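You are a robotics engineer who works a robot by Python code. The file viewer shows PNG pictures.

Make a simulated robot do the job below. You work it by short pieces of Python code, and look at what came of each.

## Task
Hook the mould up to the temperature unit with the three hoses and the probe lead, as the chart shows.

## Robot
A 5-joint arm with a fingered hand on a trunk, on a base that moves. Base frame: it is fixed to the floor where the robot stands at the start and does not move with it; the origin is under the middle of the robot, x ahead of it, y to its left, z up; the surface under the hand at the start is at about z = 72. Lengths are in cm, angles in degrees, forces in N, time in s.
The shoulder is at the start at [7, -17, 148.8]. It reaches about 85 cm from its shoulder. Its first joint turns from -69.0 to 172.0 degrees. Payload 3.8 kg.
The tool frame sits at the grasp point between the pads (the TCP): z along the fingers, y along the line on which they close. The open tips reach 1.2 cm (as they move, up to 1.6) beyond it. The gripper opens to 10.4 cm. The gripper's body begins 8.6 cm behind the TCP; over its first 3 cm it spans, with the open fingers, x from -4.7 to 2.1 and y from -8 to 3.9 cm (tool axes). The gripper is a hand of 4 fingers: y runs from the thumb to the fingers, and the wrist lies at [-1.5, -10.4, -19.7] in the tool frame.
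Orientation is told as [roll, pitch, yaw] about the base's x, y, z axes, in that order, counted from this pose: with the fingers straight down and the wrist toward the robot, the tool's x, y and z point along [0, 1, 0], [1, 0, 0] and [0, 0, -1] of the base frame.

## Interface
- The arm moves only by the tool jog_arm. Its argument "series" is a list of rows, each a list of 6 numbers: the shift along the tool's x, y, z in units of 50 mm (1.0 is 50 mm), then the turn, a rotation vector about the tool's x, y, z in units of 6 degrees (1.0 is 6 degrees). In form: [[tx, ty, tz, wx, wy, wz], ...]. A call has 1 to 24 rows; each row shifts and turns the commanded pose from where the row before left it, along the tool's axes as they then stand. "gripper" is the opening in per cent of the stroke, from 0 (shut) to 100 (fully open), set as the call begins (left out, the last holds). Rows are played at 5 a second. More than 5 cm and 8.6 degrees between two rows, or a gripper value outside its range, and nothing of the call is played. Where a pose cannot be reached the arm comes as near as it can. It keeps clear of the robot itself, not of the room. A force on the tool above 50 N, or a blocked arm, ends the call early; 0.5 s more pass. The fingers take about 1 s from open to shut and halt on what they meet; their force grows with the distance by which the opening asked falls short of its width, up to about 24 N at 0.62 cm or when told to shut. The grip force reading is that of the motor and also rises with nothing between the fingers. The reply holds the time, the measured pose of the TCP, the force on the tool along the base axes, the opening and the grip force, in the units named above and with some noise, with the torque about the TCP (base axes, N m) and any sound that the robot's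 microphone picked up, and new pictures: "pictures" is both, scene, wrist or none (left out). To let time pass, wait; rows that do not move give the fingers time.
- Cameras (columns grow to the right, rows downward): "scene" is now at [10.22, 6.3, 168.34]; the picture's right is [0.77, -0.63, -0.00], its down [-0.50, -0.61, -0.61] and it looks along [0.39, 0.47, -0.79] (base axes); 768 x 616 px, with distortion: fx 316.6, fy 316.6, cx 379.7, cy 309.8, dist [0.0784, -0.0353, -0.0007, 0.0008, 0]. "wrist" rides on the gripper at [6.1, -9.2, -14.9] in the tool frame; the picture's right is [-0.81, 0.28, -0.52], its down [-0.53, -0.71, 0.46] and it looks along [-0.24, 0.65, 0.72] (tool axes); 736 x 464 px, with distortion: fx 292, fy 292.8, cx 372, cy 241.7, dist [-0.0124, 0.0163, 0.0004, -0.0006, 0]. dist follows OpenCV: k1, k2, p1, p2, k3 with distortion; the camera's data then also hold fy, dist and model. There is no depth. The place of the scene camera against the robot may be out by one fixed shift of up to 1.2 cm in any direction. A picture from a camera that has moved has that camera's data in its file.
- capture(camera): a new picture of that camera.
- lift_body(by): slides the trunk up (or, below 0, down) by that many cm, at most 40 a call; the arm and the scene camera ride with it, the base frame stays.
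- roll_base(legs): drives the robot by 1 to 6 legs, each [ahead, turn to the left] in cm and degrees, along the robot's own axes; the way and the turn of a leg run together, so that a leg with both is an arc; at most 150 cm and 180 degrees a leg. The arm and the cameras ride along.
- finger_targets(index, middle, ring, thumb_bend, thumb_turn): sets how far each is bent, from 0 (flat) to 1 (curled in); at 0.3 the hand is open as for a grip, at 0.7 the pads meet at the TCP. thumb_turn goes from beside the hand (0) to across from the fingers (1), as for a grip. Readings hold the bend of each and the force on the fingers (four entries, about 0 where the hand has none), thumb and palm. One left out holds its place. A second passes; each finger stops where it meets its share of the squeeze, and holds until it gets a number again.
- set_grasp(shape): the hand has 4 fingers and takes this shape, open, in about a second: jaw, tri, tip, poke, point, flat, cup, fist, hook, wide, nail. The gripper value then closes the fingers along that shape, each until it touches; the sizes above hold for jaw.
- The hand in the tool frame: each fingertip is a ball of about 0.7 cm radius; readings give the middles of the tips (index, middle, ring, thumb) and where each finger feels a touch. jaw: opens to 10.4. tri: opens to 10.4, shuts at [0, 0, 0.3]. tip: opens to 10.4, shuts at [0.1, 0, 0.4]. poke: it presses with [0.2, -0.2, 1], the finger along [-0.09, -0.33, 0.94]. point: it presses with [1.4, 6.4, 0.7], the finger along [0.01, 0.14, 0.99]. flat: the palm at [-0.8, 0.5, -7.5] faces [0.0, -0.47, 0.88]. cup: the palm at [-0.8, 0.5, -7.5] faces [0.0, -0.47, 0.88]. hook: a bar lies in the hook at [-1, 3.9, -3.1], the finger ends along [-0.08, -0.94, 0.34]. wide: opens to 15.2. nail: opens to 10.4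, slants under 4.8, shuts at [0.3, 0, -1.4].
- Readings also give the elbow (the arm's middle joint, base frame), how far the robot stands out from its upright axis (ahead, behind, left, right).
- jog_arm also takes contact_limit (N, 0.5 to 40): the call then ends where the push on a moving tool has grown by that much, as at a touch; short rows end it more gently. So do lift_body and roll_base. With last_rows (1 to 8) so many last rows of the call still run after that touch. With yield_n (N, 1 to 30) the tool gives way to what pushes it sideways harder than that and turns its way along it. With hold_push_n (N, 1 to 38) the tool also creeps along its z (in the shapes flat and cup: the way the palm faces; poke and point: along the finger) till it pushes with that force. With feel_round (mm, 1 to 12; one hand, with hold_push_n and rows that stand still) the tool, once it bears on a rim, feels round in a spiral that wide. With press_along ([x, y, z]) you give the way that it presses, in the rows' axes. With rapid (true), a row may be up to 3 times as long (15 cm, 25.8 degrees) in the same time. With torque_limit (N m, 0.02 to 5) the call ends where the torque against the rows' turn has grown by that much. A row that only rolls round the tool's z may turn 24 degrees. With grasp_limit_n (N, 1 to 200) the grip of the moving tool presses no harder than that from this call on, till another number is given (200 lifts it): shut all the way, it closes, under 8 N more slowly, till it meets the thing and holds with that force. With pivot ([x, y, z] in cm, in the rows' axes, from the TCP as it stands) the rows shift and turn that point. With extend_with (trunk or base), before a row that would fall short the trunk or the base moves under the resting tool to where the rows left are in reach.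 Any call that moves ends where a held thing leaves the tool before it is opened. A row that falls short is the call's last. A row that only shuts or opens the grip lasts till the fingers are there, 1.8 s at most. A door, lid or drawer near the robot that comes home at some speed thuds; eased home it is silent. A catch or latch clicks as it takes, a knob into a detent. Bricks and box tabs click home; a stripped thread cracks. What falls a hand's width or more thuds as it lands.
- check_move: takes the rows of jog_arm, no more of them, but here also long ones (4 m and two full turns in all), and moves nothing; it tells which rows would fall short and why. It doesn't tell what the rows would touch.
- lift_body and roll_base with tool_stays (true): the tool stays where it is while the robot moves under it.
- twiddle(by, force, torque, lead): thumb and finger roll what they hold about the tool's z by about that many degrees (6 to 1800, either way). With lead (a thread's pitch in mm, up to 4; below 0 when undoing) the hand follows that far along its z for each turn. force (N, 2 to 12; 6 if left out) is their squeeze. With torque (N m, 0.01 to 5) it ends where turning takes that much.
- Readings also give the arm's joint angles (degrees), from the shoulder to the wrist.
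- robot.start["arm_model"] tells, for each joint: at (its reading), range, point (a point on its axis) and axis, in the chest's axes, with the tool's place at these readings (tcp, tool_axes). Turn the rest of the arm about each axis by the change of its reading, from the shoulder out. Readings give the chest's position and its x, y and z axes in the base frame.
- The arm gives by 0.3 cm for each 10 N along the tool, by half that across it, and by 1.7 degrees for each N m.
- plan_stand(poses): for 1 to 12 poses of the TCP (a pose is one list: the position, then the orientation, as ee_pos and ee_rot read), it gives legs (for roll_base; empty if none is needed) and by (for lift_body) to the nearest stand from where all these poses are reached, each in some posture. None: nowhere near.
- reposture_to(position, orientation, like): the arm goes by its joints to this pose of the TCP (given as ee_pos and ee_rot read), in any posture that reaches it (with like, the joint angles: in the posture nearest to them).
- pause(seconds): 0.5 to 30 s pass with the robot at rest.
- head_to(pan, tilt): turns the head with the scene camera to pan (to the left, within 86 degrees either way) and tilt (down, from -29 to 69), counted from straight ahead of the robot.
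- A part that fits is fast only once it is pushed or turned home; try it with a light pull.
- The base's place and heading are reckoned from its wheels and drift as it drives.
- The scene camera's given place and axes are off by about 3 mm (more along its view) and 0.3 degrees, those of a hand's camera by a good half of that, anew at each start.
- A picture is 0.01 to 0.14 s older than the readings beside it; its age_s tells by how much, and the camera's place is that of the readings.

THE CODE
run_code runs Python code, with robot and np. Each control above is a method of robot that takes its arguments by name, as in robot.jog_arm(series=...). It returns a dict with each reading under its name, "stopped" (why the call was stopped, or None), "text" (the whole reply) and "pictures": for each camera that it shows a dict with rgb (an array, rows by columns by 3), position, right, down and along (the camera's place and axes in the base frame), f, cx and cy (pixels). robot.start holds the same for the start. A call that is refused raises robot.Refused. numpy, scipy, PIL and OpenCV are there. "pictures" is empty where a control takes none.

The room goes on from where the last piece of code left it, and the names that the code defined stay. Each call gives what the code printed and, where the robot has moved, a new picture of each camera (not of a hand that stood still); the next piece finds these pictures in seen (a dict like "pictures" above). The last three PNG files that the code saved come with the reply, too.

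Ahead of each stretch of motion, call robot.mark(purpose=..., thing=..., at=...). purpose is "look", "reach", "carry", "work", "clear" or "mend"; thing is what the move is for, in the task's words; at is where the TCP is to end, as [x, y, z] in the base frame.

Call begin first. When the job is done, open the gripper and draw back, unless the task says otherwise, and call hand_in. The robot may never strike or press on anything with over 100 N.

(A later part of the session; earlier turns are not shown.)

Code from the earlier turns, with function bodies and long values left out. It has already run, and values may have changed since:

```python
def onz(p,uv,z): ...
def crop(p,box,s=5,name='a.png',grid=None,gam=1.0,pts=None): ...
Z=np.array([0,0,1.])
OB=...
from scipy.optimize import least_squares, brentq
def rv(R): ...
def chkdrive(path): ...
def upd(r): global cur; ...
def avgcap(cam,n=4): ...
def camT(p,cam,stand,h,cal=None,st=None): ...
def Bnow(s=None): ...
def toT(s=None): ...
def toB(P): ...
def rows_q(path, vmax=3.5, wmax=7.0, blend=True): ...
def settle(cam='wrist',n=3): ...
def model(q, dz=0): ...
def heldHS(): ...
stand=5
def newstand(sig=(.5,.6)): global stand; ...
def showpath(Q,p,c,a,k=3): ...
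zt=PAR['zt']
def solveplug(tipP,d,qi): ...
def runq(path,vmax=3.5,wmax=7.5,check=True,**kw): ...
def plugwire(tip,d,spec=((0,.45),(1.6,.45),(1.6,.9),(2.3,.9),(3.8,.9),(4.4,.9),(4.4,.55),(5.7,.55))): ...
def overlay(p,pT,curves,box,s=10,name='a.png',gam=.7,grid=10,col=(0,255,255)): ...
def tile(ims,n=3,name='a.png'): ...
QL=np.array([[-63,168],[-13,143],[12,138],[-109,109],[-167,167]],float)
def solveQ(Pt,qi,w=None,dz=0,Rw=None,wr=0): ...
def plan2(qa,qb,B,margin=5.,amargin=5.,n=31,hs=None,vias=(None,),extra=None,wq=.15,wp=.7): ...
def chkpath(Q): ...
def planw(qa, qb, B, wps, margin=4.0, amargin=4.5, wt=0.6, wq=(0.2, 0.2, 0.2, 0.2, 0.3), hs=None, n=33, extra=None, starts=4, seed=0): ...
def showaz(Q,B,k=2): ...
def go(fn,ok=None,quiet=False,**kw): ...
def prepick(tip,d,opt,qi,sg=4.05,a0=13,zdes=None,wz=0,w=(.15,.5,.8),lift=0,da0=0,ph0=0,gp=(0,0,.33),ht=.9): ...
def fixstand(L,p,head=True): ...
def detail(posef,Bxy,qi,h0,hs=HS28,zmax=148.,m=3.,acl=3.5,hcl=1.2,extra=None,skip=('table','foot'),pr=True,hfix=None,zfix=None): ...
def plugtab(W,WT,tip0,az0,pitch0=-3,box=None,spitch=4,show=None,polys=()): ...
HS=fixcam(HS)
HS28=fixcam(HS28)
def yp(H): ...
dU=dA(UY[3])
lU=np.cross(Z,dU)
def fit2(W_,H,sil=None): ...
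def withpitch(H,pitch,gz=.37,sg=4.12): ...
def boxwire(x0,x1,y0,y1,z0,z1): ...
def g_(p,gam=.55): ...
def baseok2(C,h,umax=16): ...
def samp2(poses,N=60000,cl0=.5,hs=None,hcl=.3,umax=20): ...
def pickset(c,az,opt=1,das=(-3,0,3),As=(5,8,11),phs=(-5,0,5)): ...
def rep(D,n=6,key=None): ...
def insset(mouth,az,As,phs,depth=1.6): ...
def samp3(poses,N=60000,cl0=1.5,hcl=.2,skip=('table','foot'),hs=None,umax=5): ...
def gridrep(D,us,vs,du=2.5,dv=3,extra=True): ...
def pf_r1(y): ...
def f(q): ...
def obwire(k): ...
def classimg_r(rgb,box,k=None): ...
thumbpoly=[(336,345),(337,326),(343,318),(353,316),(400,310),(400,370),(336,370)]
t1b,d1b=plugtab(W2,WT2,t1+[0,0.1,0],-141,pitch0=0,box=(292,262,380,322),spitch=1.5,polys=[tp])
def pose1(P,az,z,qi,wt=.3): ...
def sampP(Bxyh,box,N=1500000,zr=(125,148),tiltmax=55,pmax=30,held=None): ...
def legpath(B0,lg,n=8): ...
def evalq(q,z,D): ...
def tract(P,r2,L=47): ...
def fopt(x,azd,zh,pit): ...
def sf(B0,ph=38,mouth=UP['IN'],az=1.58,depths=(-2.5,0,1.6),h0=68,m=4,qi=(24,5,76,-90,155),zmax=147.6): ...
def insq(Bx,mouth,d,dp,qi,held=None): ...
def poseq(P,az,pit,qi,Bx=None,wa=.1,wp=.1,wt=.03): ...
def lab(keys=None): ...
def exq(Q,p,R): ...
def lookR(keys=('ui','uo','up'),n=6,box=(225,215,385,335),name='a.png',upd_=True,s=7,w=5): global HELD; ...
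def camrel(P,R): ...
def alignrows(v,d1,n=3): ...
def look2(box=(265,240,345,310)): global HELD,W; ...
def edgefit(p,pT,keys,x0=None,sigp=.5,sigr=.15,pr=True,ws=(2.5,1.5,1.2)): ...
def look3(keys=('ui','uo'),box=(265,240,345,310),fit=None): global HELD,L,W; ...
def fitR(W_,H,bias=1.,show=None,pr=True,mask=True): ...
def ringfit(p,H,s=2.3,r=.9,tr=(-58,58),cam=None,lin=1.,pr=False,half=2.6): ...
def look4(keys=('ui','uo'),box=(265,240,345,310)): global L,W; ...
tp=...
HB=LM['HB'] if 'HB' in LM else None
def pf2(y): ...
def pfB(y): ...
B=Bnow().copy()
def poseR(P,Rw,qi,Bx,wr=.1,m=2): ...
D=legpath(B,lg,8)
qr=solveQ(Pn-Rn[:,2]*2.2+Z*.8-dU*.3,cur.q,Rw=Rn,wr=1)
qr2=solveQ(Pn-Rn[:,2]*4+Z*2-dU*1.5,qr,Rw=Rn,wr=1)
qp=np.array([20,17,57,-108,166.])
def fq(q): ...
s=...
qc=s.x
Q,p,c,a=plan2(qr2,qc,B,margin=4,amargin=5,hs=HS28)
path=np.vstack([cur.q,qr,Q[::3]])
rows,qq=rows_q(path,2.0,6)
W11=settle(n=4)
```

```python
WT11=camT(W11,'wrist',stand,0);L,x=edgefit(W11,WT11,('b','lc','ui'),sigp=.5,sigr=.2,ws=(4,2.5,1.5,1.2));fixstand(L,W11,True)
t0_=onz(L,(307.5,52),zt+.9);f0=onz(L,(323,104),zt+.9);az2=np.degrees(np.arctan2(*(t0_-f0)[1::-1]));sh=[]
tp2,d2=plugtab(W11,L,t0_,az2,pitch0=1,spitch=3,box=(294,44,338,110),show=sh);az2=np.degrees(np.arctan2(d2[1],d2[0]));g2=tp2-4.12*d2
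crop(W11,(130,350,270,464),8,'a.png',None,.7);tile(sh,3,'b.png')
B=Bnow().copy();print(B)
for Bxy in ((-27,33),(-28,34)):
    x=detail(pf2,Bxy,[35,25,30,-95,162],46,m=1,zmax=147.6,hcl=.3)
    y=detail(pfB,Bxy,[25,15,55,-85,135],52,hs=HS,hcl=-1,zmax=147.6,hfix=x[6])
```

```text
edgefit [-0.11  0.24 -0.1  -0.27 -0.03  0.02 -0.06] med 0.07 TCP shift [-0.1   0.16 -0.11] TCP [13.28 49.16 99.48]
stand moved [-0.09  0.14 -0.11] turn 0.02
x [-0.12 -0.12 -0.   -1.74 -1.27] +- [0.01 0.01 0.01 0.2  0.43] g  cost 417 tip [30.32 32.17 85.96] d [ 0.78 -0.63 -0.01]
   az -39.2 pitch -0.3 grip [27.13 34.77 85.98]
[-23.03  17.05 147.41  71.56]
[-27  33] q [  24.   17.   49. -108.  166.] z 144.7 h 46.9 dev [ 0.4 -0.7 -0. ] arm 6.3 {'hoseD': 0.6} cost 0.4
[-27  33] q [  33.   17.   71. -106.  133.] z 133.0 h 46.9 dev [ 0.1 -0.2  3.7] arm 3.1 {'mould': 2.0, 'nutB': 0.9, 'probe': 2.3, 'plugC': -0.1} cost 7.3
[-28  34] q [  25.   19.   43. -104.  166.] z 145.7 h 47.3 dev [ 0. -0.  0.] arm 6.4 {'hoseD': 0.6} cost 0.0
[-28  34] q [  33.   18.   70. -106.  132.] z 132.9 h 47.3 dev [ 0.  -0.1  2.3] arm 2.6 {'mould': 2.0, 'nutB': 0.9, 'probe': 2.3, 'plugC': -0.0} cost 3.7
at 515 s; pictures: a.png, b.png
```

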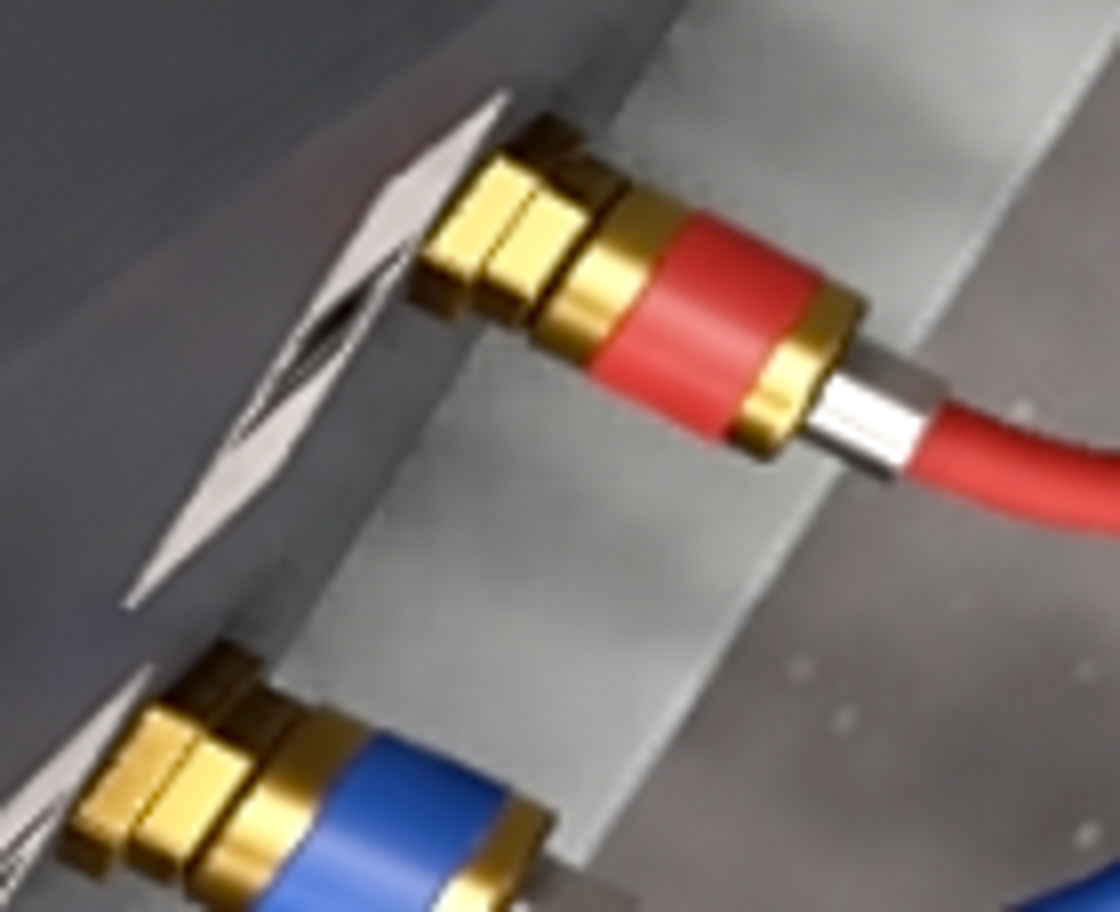

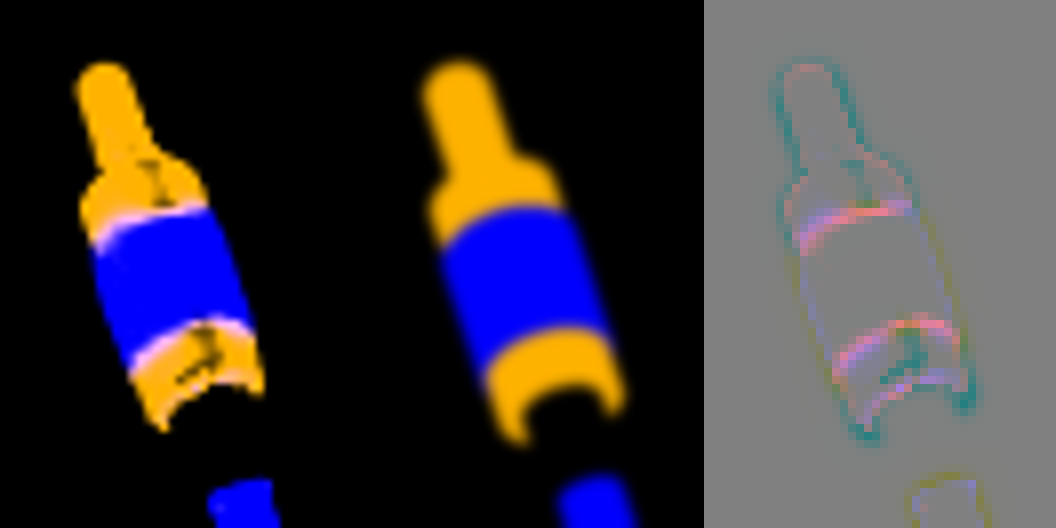

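```python
B2=np.array([-28,34,B[2],47.6]);e=B2[:2]-B[:2];hd=np.degrees(np.arctan2(e[1],e[0]));lg=[[0,round(hd-B[3],1)],[round(np.linalg.norm(e),1),0],[0,round(B2[3]-hd,1)]];print(lg)
hs=HS28;D=legpath(B,lg,8);P,RR,c,a=evalq(cur.q,B[2],D);print(c.min().round(1),a.min(),chkdrive(D))
robot.mark(purpose='reach',thing='red hose, second plug',at=toB([g2[0],g2[1],zt+1.22]).round(1).tolist())
r=go('roll_base',legs=lg);newstand()
W12=settle(n=5);WT12=camT(W12,'wrist',stand,0);print(Bnow())
overlay(W12,WT12,lab()+plugwire(tp2,d2),(0,0,460,330),3,'a.png',.8,20)
```

```text
[[0, 34.8], [17.7, 0], [0, -58.7]]
5.5 14.214566245180006 max u of body -2.9, nearest leg 64.2, min u -28.0
[roll_base] stopped None; time_s 520.7; ee_pos [7.67, 49.65, 99.43]; ee_rot [12.1, 38.4, -94.9]; force [0.3, -0.5, -0.5]; torque [-0.01, 0.0, -0.04]
finger_gap 3.01; gripper_force 0.0; finger forces [0.1, 0.0, 0.0, 0.0, 0.0, 0.1]
fingertips [[0.8, 2.15, 0.4], [-0.72, 2.22, 0.45], [-2.5, -0.68, -5.52], [0.08, -2.28, 0.34]]
joint angles [-2.4, 8.3, 0.0, 113.0, 0.0, -105.7, 162.4]; chest position [-34.35, 26.11, 147.43]; 
[-28.02  33.82 147.43  47.34]
at 521 s; pictures: scene, wrist, a.png
```

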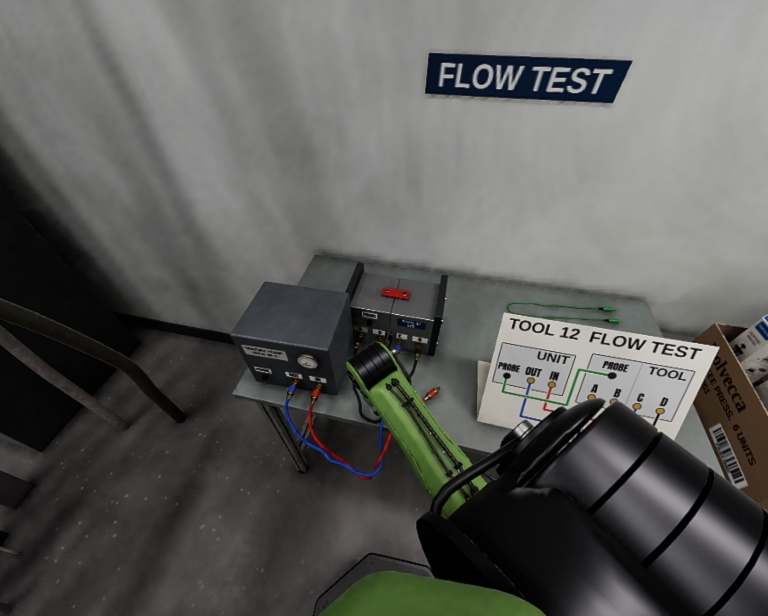

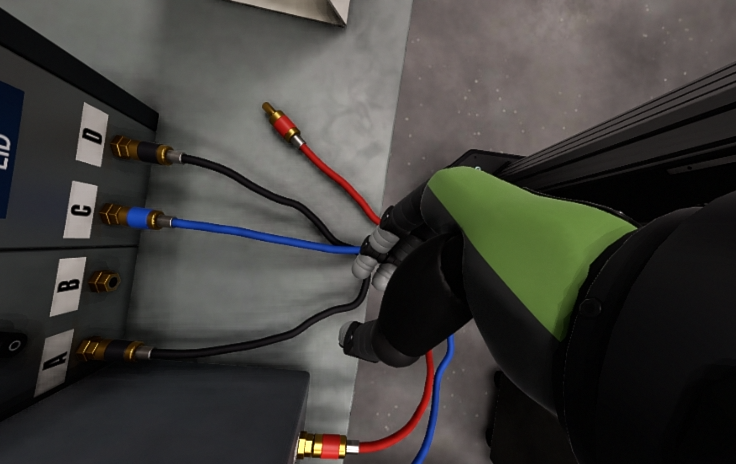

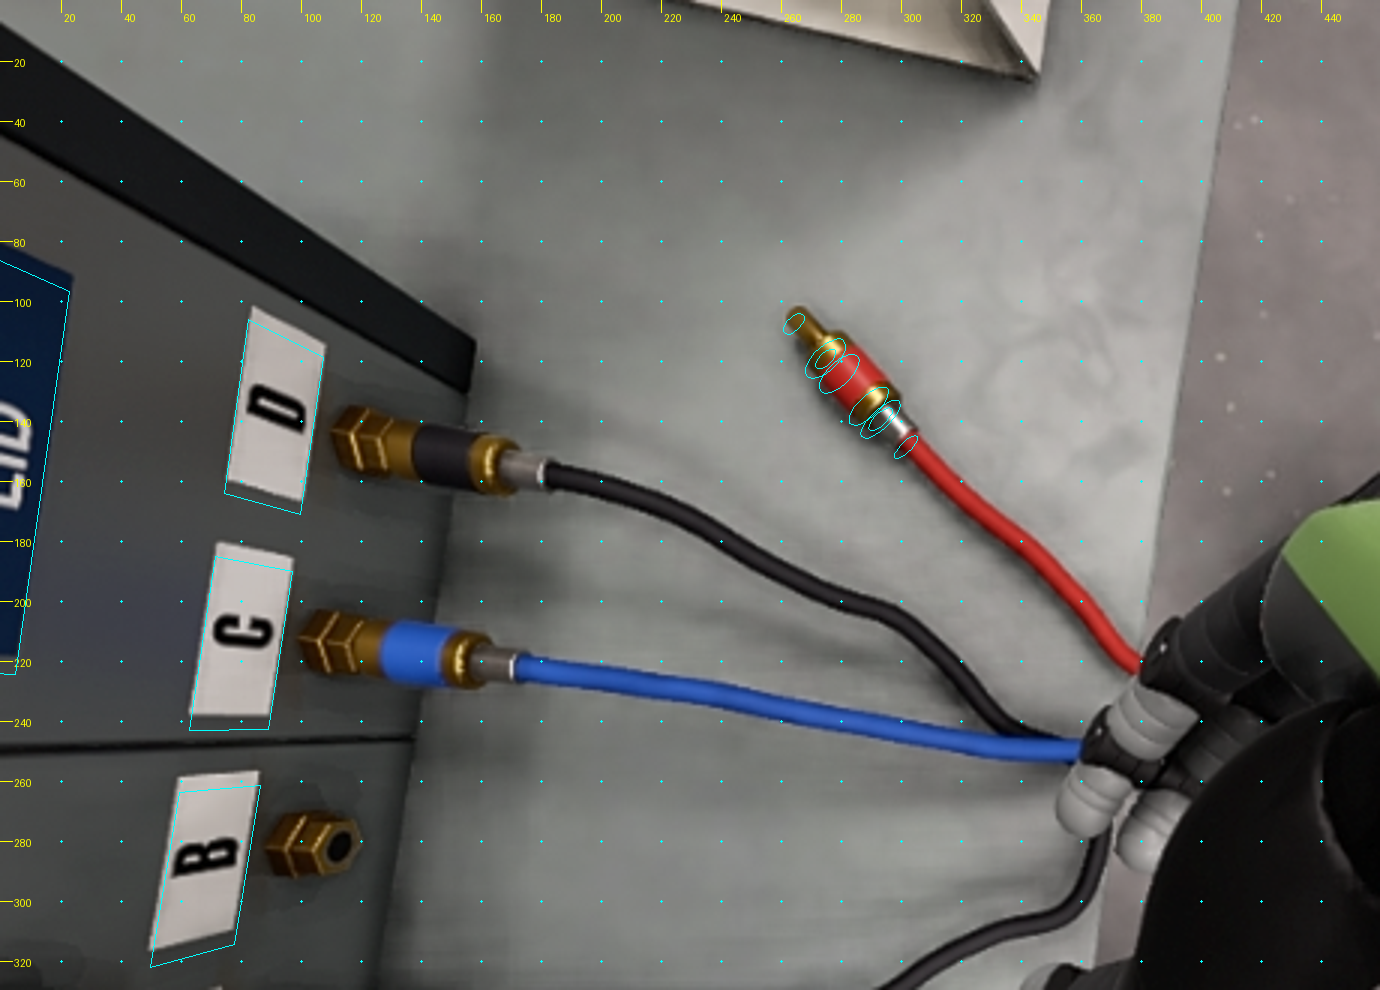

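```python
L,x=edgefit(W12,WT12,('b','lc','ld'),x0=[0,.4,0,0,0,0],sigp=1,sigr=.4,ws=(4,2.5,1.5,1.2));fixstand(L,W12,True)
tp2,d2=plugtab(W12,L,tp2,az2,pitch0=0,spitch=2);az2=np.degrees(np.arctan2(d2[1],d2[0]));g2=tp2-4.12*d2
S12=avgcap('scene',6);crop(S12,(270,370,450,490),7,'a.png',None,.7)
B=Bnow().copy();print(B)
q,drop,x=prepick(tp2,d2,1,[25,19,43,-104,166],sg=4.12,a0=8.5,gp=(0,-.12,.33),ht=.9,zdes=144,wz=.2,w=(1.,.5,.8))
```

```text
edgefit [-0.03  0.23  0.14 -0.01  0.16  0.43  0.01] med 0.08 TCP shift [-0.11  0.21  0.15] TCP [18.18 48.38 99.67]
stand moved [ 0.   -0.14  0.15] turn 0.43
x [ 0.02  0.04 -0.   -0.17 -0.14] +- [0.01 0.01 0.01 0.19 0.44] g  cost 1102 tip [30.31 32.13 85.96] d [ 0.78 -0.63 -0.  ]
   az -39.0 pitch -0.1 grip [27.11 34.72 85.97]
[-28.02  33.68 147.43  47.77]
q [  24.2   18.4   44.2 -104.1  166.9] trunk 145.73 (drop 1.70) da 0.1 a 8.9 phi -0.1 arm cl 6.9 err 0.001
at 521 s; pictures: a.png
```

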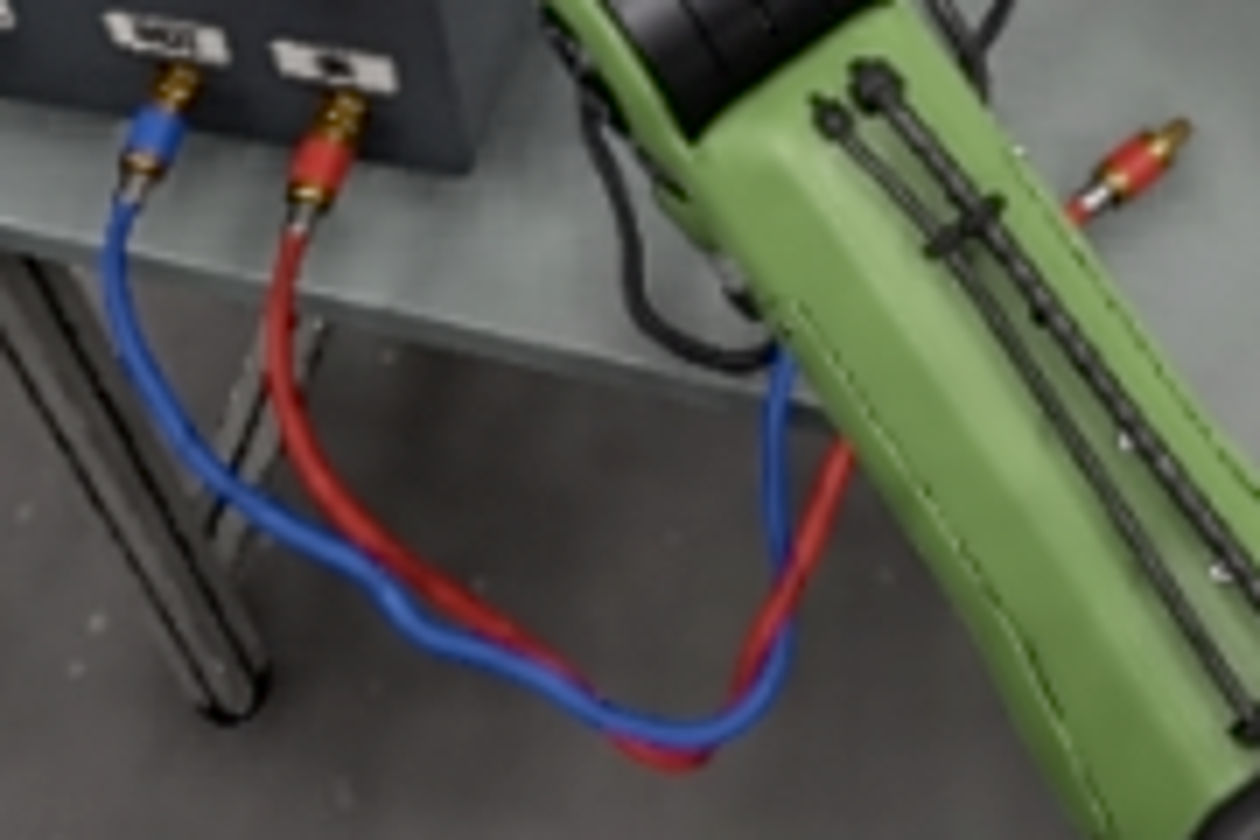

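```python
q,drop,x=prepick(tp2,d2,1,[25,19,43,-104,166],sg=4.12,a0=8.5,gp=(0,-.12,.33),ht=.9,zdes=B[2],wz=5,w=(1.,.5,.8))
q2_,drop2,x2=prepick(tp2,d2,1,[25,19,43,-104,166],sg=4.12,a0=8.5,gp=(0,-.12,.33),ht=.9,zdes=B[2]-2.5,wz=5,w=(1.,.5,.8))
qh,_,_=prepick(tp2,d2,1,[25,19,43,-104,166],sg=4.12,a0=8.5,gp=(0,-.12,.33),ht=.9,zdes=B[2],wz=20,w=(1.,.5,.8),lift=3.3)
Q,p,c,a=plan2(cur.q,qh,B,margin=4,amargin=5,hs=HS28,extra=lambda Q,p,R:np.clip(92.5-p[:,2],0,None)*np.clip((p[:,1]-37)/3,0,1)*2);showpath(Q,p,c,a);print(chkpath(Q))
```

```text
q [ 26.9  18.   36.2 -98.4 166.4] trunk 147.43 (drop 0.00) da -0.1 a 8.0 phi 0.2 arm cl 6.8 err 0.002
q [  23.3   18.6   47.3 -106.4  167. ] trunk 144.94 (drop 2.49) da 0.2 a 9.2 phi -0.3 arm cl 7.0 err 0.002
q [  22.5   18.8   50.2 -108.6  167. ] trunk 147.43 (drop -0.00) da 0.3 a 9.5 phi -0.5 arm cl 8.4 err 0.003
    [  -2.    8.  113. -106.  162.] [17.9 48.5 99.5] hand 8.8 arm 15.8
    [  -1.   10.  109. -107.  163.] [19.  46.9 98.2] hand 10.0 arm 14.4
    [   0.   12.  105. -108.  163.] [20.1 45.2 97. ] hand 9.6 arm 13.2
    [   1.   13.  101. -109.  164.] [21.2 43.4 95.9] hand 8.6 arm 12.1
    [   3.   15.   96. -109.  164.] [22.3 41.6 94.7] hand 7.5 arm 11.3
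    [   4.   16.   91. -109.  165.] [23.3 39.8 93.6] hand 6.5 arm 10.7
    [   6.   17.   86. -109.  165.] [24.1 38.2 92.4] hand 5.0 arm 10.2
    [   8.   18.   79. -109.  166.] [24.9 36.8 91.3] hand 3.7 arm 9.9
    [  12.   18.   70. -109.  166.] [25.7 35.8 90.4] hand 3.0 arm 9.5
    [  17.   19.   61. -109.  167.] [26.3 35.2 89.7] hand 2.3 arm 9.1
    [  23.   19.   50. -109.  167.] [26.7 34.8 89.5] hand 2.0 arm 8.4
every row is in reach
at 521 s; pictures: scene, wrist
```

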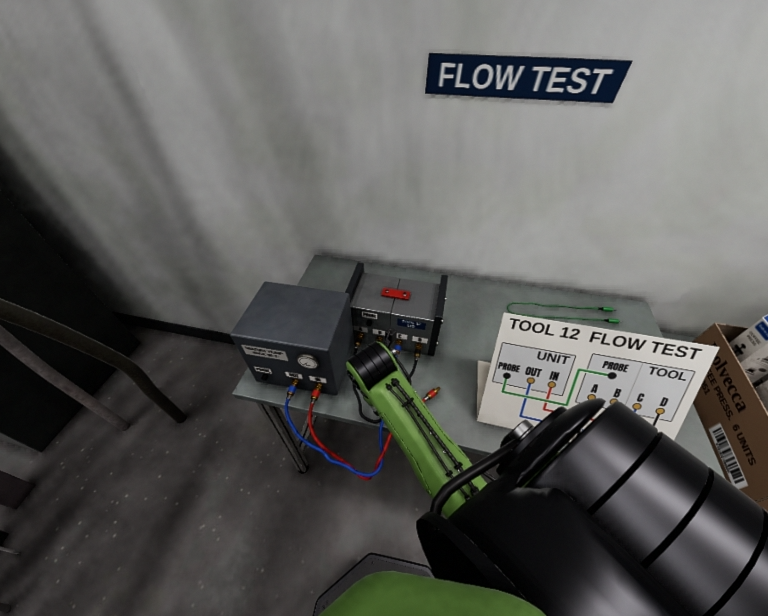

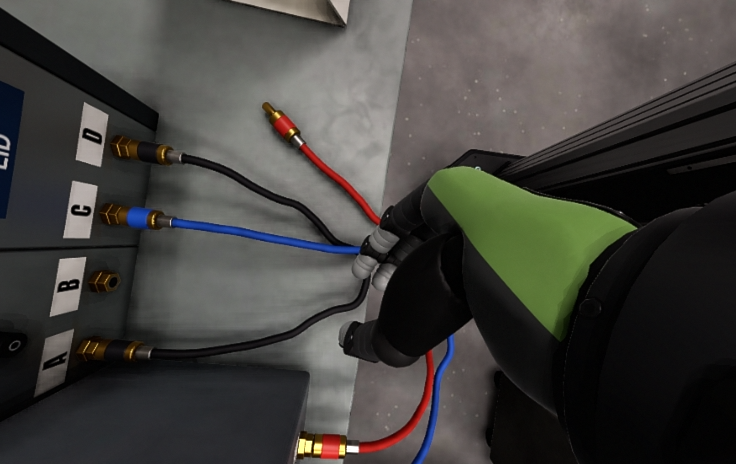

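```python
r=runq(Q,vmax=2.2,wmax=6)
W1=settle(n=5);WT1=camT(W1,'wrist',stand,0);L,x=edgefit(W1,WT1,('ld','lc'),sigp=.3,sigr=.1,ws=(3,2,1.2))
sh=[];t1,d1=plugtab(W1,WT1,tp2,az2,pitch0=0,box=(280,280,358,338),spitch=1.5,show=sh,polys=[thumbpoly])
overlay(W1,WT1,plugwire(t1,d1),(220,220,420,380),6,'a.png',.8,20)
q,drop,x=prepick(t1,d1,1,cur.q,sg=4.12,a0=9,gp=(0,-.12,.33),ht=.9,zdes=144.2,wz=.5,w=(1.,.5,.8))
print(cur.q,model(q)[0]-toT()[0])
```

```text
rows 11
stopped None; time_s 523.1; ee_pos [19.15, 37.91, 89.37]; ee_rot [9.6, -0.4, -117.3]; force [0.4, 0.3, 0.5]; torque [-0.02, 0.02, -0.04]
finger_gap 3.01; gripper_force 0.0; finger forces [0.1, 0.0, 0.0, 0.0, 0.1, 0.0]
fingertips [[0.8, 2.15, 0.4], [-0.72, 2.22, 0.45], [-2.5, -0.68, -5.52], [0.08, -2.28, 0.34]]
joint angles [22.4, 18.8, 0.0, 50.3, 0.0, -108.6, 167.0]; chest position [-34.3, 26.11, 147.44]; 
  >> joints allow a turn about the tool's z of: [0.0, 0.0]
q err [-0.1   0.03  0.09 -0.05 -0.01]
numpy/_core/fromnumeric.py:3860: RuntimeWarning: Mean of empty slice.
  return _methods._mean(a, axis=axis, dtype=dtype,
numpy/_core/_methods.py:144: RuntimeWarning: invalid value encountered in scalar divide
  ret = ret.dtype.type(ret / rcount)
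edgefit [0. 0. 0. 0. 0. 0. 0.] med nan TCP shift [0. 0. 0.] TCP [26.87 34.59 89.46]
x [-0.03 -0.01  0.   -1.25  2.05] +- [0.01 0.01 0.01 0.25 0.37] g  cost 689 tip [30.32 32.19 86.03] d [ 0.79 -0.61  0.04]
   az -37.8 pitch 2.0 grip [27.07 34.71 85.88]
q [  22.    18.9   51.1 -108.4  166.2] trunk 144.34 (drop 3.10) da 0.0 a 9.2 phi -0.1 arm cl 7.2 err 0.001
[  22.4   18.8   50.3 -108.6  167. ] [ 0.08  0.07 -0.02]
at 523 s; pictures: scene, wrist, a.png
```

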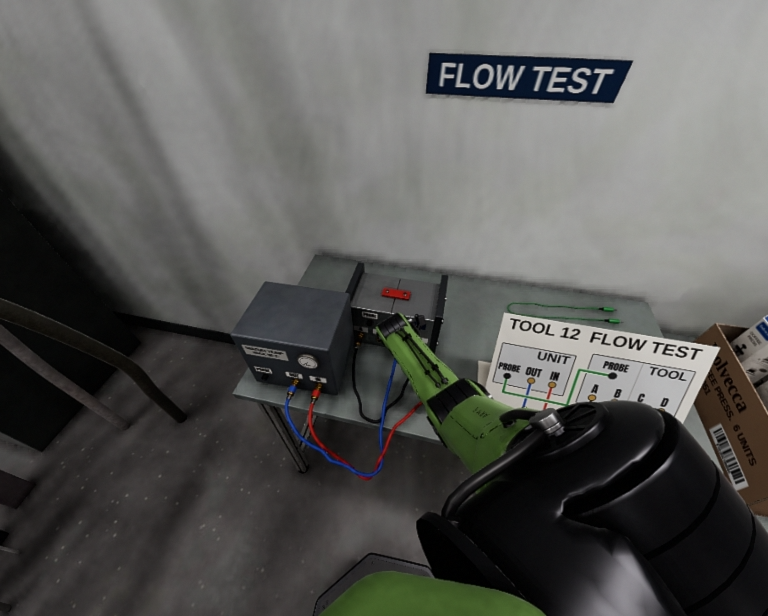

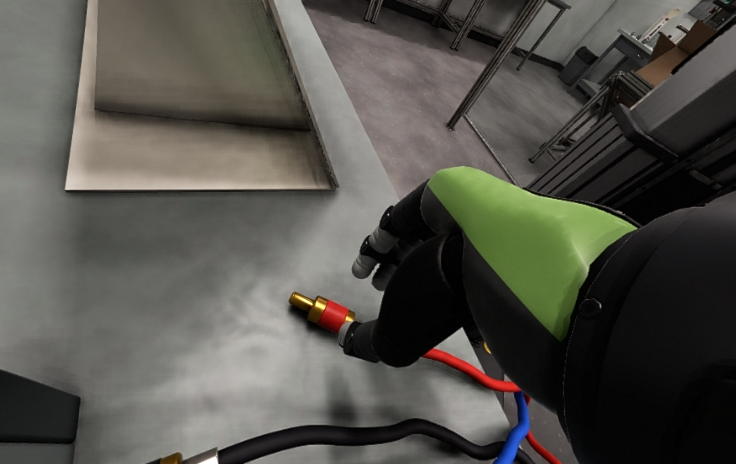

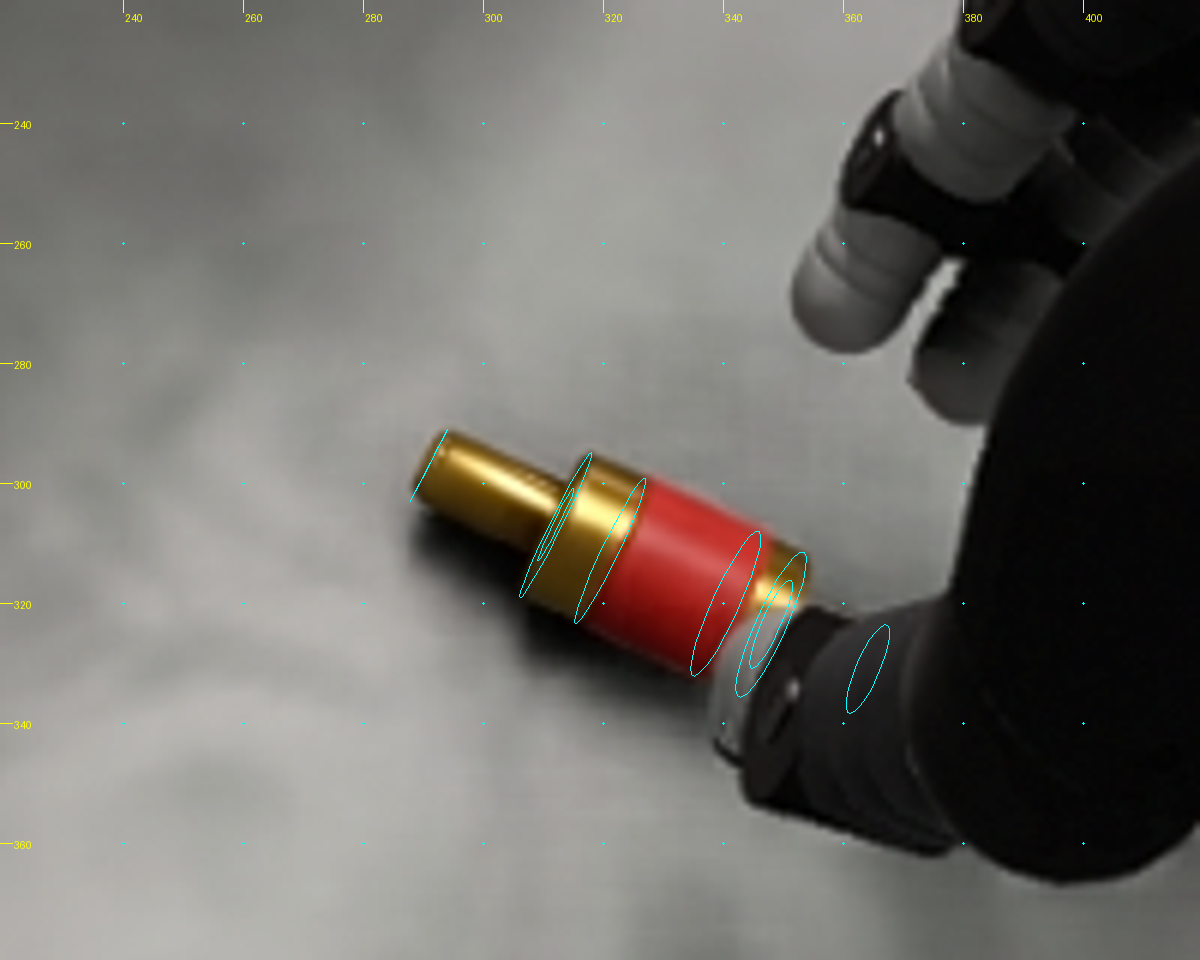

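```python
Pn,Rn=toT();gp=Pn+Rn@np.array([0,-.12,.33]);c=t1-4.12*d1;print(gp-c)
r=go('lift_body',by=round(zt+.88-gp[2],2),contact_limit=3,ok='force')
W2=settle(n=5);WT2=camT(W2,'wrist',stand,0)
t1b,d1b=plugtab(W2,WT2,t1,az2,pitch0=0,box=(292,262,380,322),spitch=1.5,polys=[tp])
Pn,Rn=toT();print(Pn,'in tool: grip',(Rn.T@(t1b-4.12*d1b-Pn)).round(2),'d',(Rn.T@d1b).round(3),'tip',(Rn.T@(t1b-Pn)).round(2))
crop(W2,(270,220,420,370),7,'a.png',20,.8)
```

```text
[-0.08 -0.07  3.25]
[lift_body] stopped None; time_s 525.6; ee_pos [19.04, 37.92, 86.35]; ee_rot [9.6, -0.2, -117.4]; force [0.7, -0.6, 0.9]; torque [-0.04, 0.02, 0.01]
finger_gap 3.01; gripper_force 0.1; finger forces [0.1, 0.9, 0.0, 0.0, 0.1, 0.0]
fingertips [[0.8, 2.15, 0.4], [-0.73, 2.08, 0.41], [-2.5, -0.68, -5.52], [0.08, -2.28, 0.34]]
joint angles [22.6, 18.8, 0.0, 49.6, 0.0, -108.0, 166.9]; chest position [-34.42, 25.94, 144.5]; 
  >> touch: [-, [-1.31, 2.0, 1.24], -, -]
Traceback (most recent call last):
  File "code436", line 4, in <module>
    t1b,d1b=plugtab(W2,WT2,t1,az2,pitch0=0,box=(292,262,380,322),spitch=1.5,polys=[tp])
            ~~~~~~~^^^^^^^^^^^^^^^^^^^^^^^^^^^^^^^^^^^^^^^^^^^^^^^^^^^^^^^^^^^^^^^^^^^^
  File "code299", line 7, in plugtab
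    t,d,_=synfit(W,WT,np.array(tip0,float),d0,box,polys,g=GH3,up=Z,sdepth=.02,spitch=spitch,sg=2.0,show=show)
          ~~~~~~^^^^^^^^^^^^^^^^^^^^^^^^^^^^^^^^^^^^^^^^^^^^^^^^^^^^^^^^^^^^^^^^^^^^^^^^^^^^^^^^^^^^^^^^^^^^^
  File "code210", line 30, in synfit
    D=rays(cam,box,ss);ob=classimg(p['rgb'],box,k);m=polymask(box,polys)
                                                     ~~~~~~~~^^^^^^^^^^^
  File "code210", line 27, in polymask
    for p in polys: dr.polygon([(x-box[0],y-box[1]) for x,y in p],fill=0)
                                                        ^^^
ValueError: too many values to unpack (expected 2)
at 526 s; pictures: scene, wrist
```

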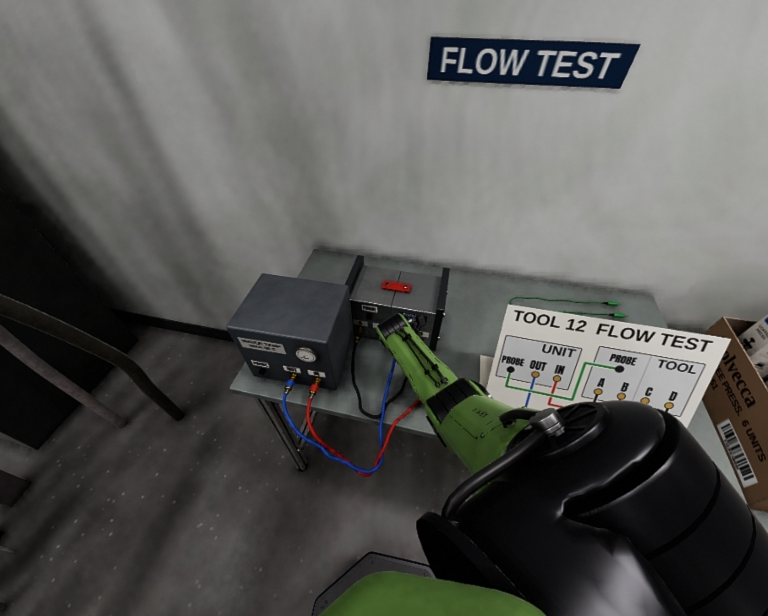

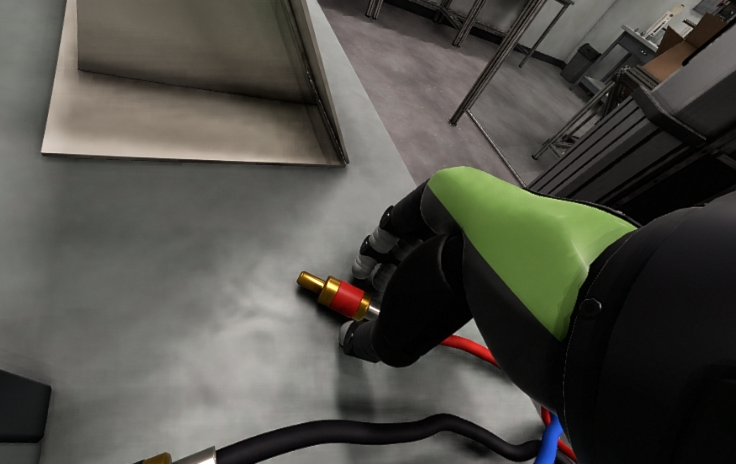

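```python
TPO=[(336,345),(339,324),(348,320),(376,318),(378,290),(385,270),(400,270),(400,370),(336,370)]
t1b,d1b=plugtab(W2,WT2,t1,az2,pitch0=0,box=(288,262,380,324),spitch=1.5,polys=[TPO])
Pn,Rn=toT();print(Pn,'in tool: grip',(Rn.T@(t1b-4.12*d1b-Pn)).round(2),'d',(Rn.T@d1b).round(3),'tip',(Rn.T@(t1b-Pn)).round(2))
crop(W2,(270,220,420,370),7,'a.png',20,.8)
```

```text
x [ 0.14 -0.03  0.01 -1.56  1.64] +- [0.   0.   0.01 0.22 0.33] g  cost 1483 tip [30.48 32.17 86.09] d [ 0.79 -0.61  0.03]
   az -37.5 pitch 1.6 grip [27.21 34.67 85.98]
[27.02 34.54 86.44] in tool: grip [-0.01 -0.23  0.47] d [ 0.99 -0.02  0.14] tip [ 4.07 -0.31  1.03]
at 526 s; pictures: a.png
```

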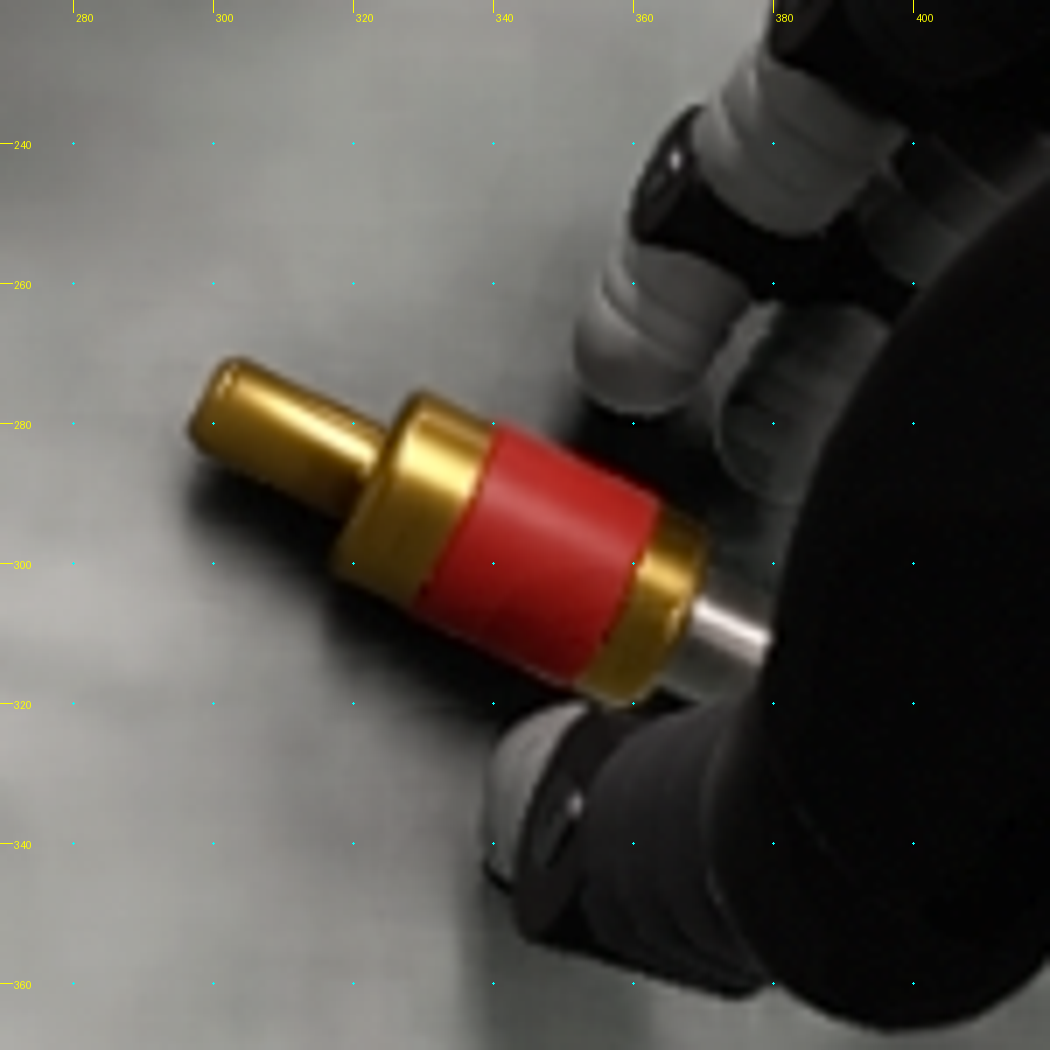

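```python
r=go('jog_arm',series=[[0]*6]*10,gripper=0,grasp_limit_n=8)
W3=settle(n=6)
H0=dict(tip=np.array([4.07,-.25,1.03]),d=np.array([.99,-.01,.14])/np.linalg.norm([.99,-.01,.14]),opt=1)
for W_ in (W2,W3):
    H,ang,uv=fit2(W_,H0);print(yp(H),'%.1f'%ang,uv.round(1).tolist(),np.round(ringfit(W_,withpitch(H,8.,.37)),1));fitR(W_,H0)
HELD=withpitch(H,8.8,.42);print(yp(HELD),HELD['tip'])
SOCK=HB.copy();dU_,lU_=dU.copy(),lU.copy();dU=np.array([1.,0,0]);lU=np.array([0,1.,0]);B=Bnow().copy()
for dB in ([0,0,3,0],[0,0,0,0],[0,0,-5,0],[0,0,-10,0],[0,0,3,2],[0,0,3,4],[0,0,-5,2]):
    print(dB)
    for dp in (-4,0,1.9):
        q,ph,ac,c,e=insq(B+dB,SOCK,dU,dp,[25,15,55,-85,135]);print('    ',dp,q.round(0),'phi %.0f arm %.1f'%(ph,ac),c,'%.2f'%e)
```

```text
[jog_arm] stopped None; time_s 528.5; ee_pos [19.0, 37.96, 86.35]; ee_rot [9.6, -0.2, -117.3]; force [-0.3, 0.2, 1.5]; torque [0.02, 0.03, 0.0]
finger_gap 1.24; gripper_force 7.8; finger forces [2.8, 6.2, 0.0, 0.1, 7.1, 0.1]
fingertips [[0.85, 1.21, 0.33], [-0.79, 0.95, 0.41], [-2.49, -0.5, -6.61], [0.02, -1.63, 0.34]]
joint angles [22.6, 18.7, 0.0, 49.6, 0.0, -108.0, 166.9]; chest position [-34.44, 25.95, 144.49]; 
  >> mean force: [-0.04, -0.23, 1.29]
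  >> touch: [[0.83, 0.69, 0.5], [-0.9, 0.54, 0.51], -, [-0.06, -1.05, 0.45]]
  >> joints allow a turn about the tool's z of: [0.0, 0.0]
yaw 0.8 pitch 10.6 25.5 [[300.0, 276.8], [358.2, 304.6]] [ 0.2 -1.1  0.2]
  fitR yaw -1.9 pitch 7.4 [ 4.1  -0.39  0.9 ]
yaw 1.4 pitch 10.8 26.0 [[300.9, 274.6], [358.7, 302.8]] [ 0.4 -0.5  0.2]
  fitR yaw -0.8 pitch 7.6 [ 4.11 -0.22  0.91]
yaw 0.4 pitch 8.8 [ 4.05 -0.11  1.05]
[0, 0, 3, 0]
     -4 [ 24.  13.  57. -83. 137.] phi 28 arm 3.8 {'plugC': -0.4} 0.00
     0 [ 33.  15.  42. -76. 134.] phi 27 arm 3.7 {'plugC': -0.3} 0.00
     1.9 [ 38.  16.  31. -71. 132.] phi 27 arm 3.9 {'mould': 1.8, 'nutB': 0.7, 'probe': 2.0, 'plugC': -0.3} 0.00
[0, 0, 0, 0]
     -4 [ 23.  14.  65. -90. 137.] phi 27 arm 3.5 {'plugC': -0.3} 0.00
     0 [ 31.  15.  51. -84. 134.] phi 26 arm 3.4 {'plugC': -0.2} 0.00
     1.9 [ 35.  16.  43. -81. 133.] phi 26 arm 3.4 {'mould': 1.8, 'nutB': 0.7, 'probe': 2.0, 'plugC': -0.2} 0.00
[0, 0, -5, 0]
     -4 [  23.   15.   74. -101.  136.] phi 26 arm 3.1 {'plugC': -0.2} 0.00
     0 [ 30.  16.  63. -96. 133.] phi 25 arm 2.9 {'plugC': -0.1} 0.00
     1.9 [ 34.  17.  56. -93. 132.] phi 25 arm 3.0 {'mould': 1.8, 'nutB': 0.7, 'probe': 2.0, 'plugC': -0.1} 0.00
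[0, 0, -10, 0]
     -4 [  25.   16.   82. -110.  135.] phi 25 arm 2.8 {'plugC': -0.1} 0.00
     0 [  31.   17.   71. -106.  132.] phi 24 arm 2.6 {'plugC': -0.1} 0.00
     1.9 [  34.   18.   65. -103.  131.] phi 24 arm 2.6 {'mould': 1.8, 'nutB': 0.7, 'probe': 2.0, 'plugC': -0.1} 0.00
[0, 0, 3, 2]
     -4 [ 23.  15.  58. -84. 138.] phi 26 arm 3.1 {'plugC': -0.2} 0.00
     0 [ 32.  16.  42. -78. 135.] phi 25 arm 3.1 {'plugC': -0.2} 0.00
     1.9 [ 37.  17.  32. -72. 133.] phi 26 arm 3.3 {'mould': 1.8, 'nutB': 0.7, 'probe': 2.0, 'plugC': -0.2} 0.00
[0, 0, 3, 4]
     -4 [ 23.  16.  58. -86. 139.] phi 24 arm 2.4 {'plugC': -0.0} 0.00
     0 [ 31.  18.  43. -79. 136.] phi 23 arm 2.4 {'plugC': -0.0} 0.00
     1.9 [ 36.  19.  33. -74. 134.] phi 24 arm 2.6 {'mould': 1.8, 'nutB': 0.7, 'probe': 2.0, 'plugC': -0.1} 0.00
[0, 0, -5, 2]
     -4 [  23.   16.   74. -102.  137.] phi 24 arm 2.4 {'plugC': -0.0} 0.00
     0 [ 29.  18.  63. -97. 134.] phi 23 arm 2.2 {'plugC': 0.0} 0.00
     1.9 [ 33.  19.  56. -94. 133.] phi 23 arm 2.3 {'mould': 1.8, 'nutB': 0.7, 'probe': 2.0, 'plugC': 0.0} 0.00
at 529 s; pictures: scene, wrist
```

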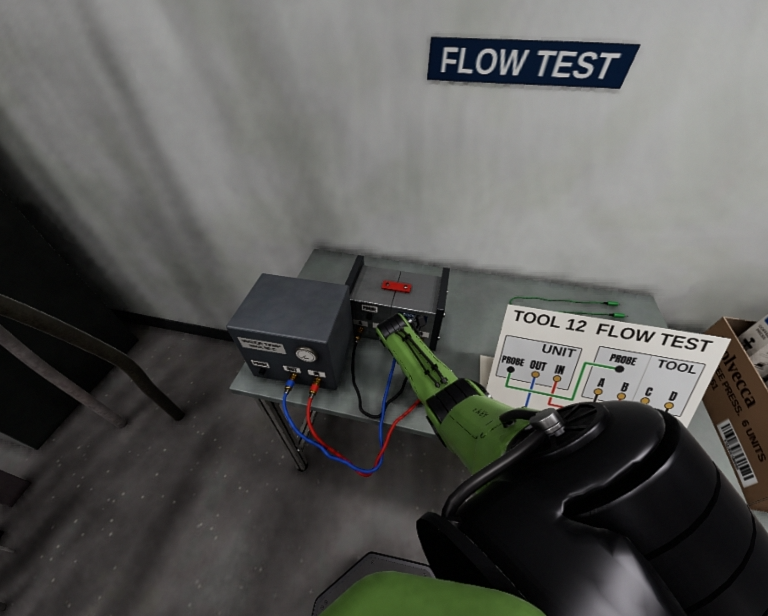

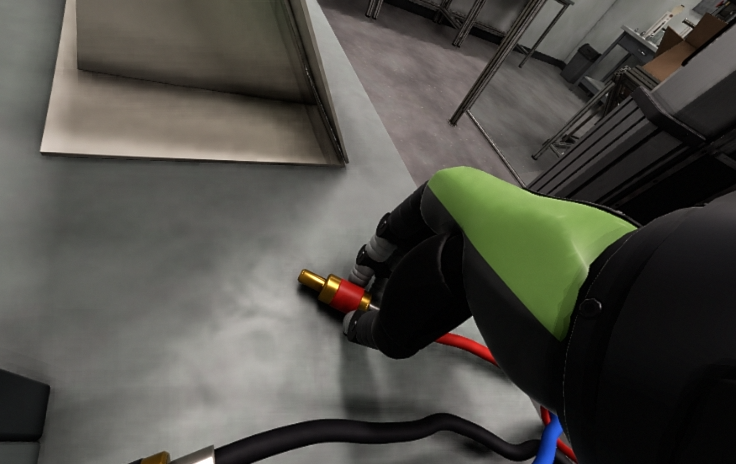

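```python
hs=heldHS()
OB['hoseC']=(np.array([26,46.3,87.7]),np.array([8.,.7,1.6]),np.eye(3))
Pn,Rn=toT();qup=solveQ(Pn+Z*3,cur.q,Rw=Rn,wr=1);print(qup.round(1),np.degrees(rv(model(qup)[1]@Rn.T)).round(1))
qe,e_,ph=solveplug(SOCK-dU*3.5+Z*.5,dU,np.array([23,14,65,-90,137.]));print(qe.round(1),ph)
def exq(Q,p,R):
    d=R@HELD['d'];return .1*np.degrees(np.arcsin(d[:,2]))
Q,p,c,a=planw(qup,qe,B,[[27,38,94],[28.5,46,95.5],[30.5,51,93]],margin=3,amargin=4,wt=.5,extra=exq,starts=1);showpath(Q,p,c,a);showaz(Q,B,4);print(chkpath(np.vstack([cur.q,Q[::2]])))
```

```text
[  38.6   19.7   22.6 -109.   165.1] [-4.5 10.8 -7.1]
[ 23.3  13.8  65.2 -90.7 136.6] 26.82964012830417
    [  39.   20.   23. -109.  165.] [26.7 34.7 89.2] hand 1.2 arm 3.2
    [  45.   21.   16. -109.  166.] [28.4 35.7 91.9] hand 2.6 arm 3.8
    [  49.   21.   13. -109.  167.] [29.1 37.  93.5] hand 2.9 arm 5.0
    [  50.   20.   12. -109.  167.] [29.  38.6 93.9] hand 3.0 arm 5.7
    [  51.   19.   12. -109.  167.] [28.9 40.4 94.2] hand 3.0 arm 4.9
    [  53.   17.   12. -109.  167.] [29.3 42.4 95. ] hand 3.5 arm 4.1
    [  52.   17.   16. -109.  165.] [30.4 44.7 95.6] hand 3.7 arm 4.0
    [  48.   15.   28. -109.  162.] [31.7 47.2 95.3] hand 3.2 arm 4.0
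    [  39.   14.   45. -108.  156.] [32.  49.3 94.4] hand 2.7 arm 4.0
    [  31.   14.   60. -105.  149.] [31.3 50.5 93.4] hand 2.3 arm 4.1
    [ 25.  14.  65. -97. 141.] [31.3 51.2 91.7] hand 1.0 arm 3.8
    [ 23.  14.  65. -91. 137.] [31.7 51.5 90.2] hand 0.1 arm 3.6
[[-46, -4], [-50, -4], [-51, -5], [-49, -6], [-47, -7], [-41, -8], [-28, -8], [-13, -4], [0, 0]]
every row is in reach
at 529 s; pictures: scene, wrist
```

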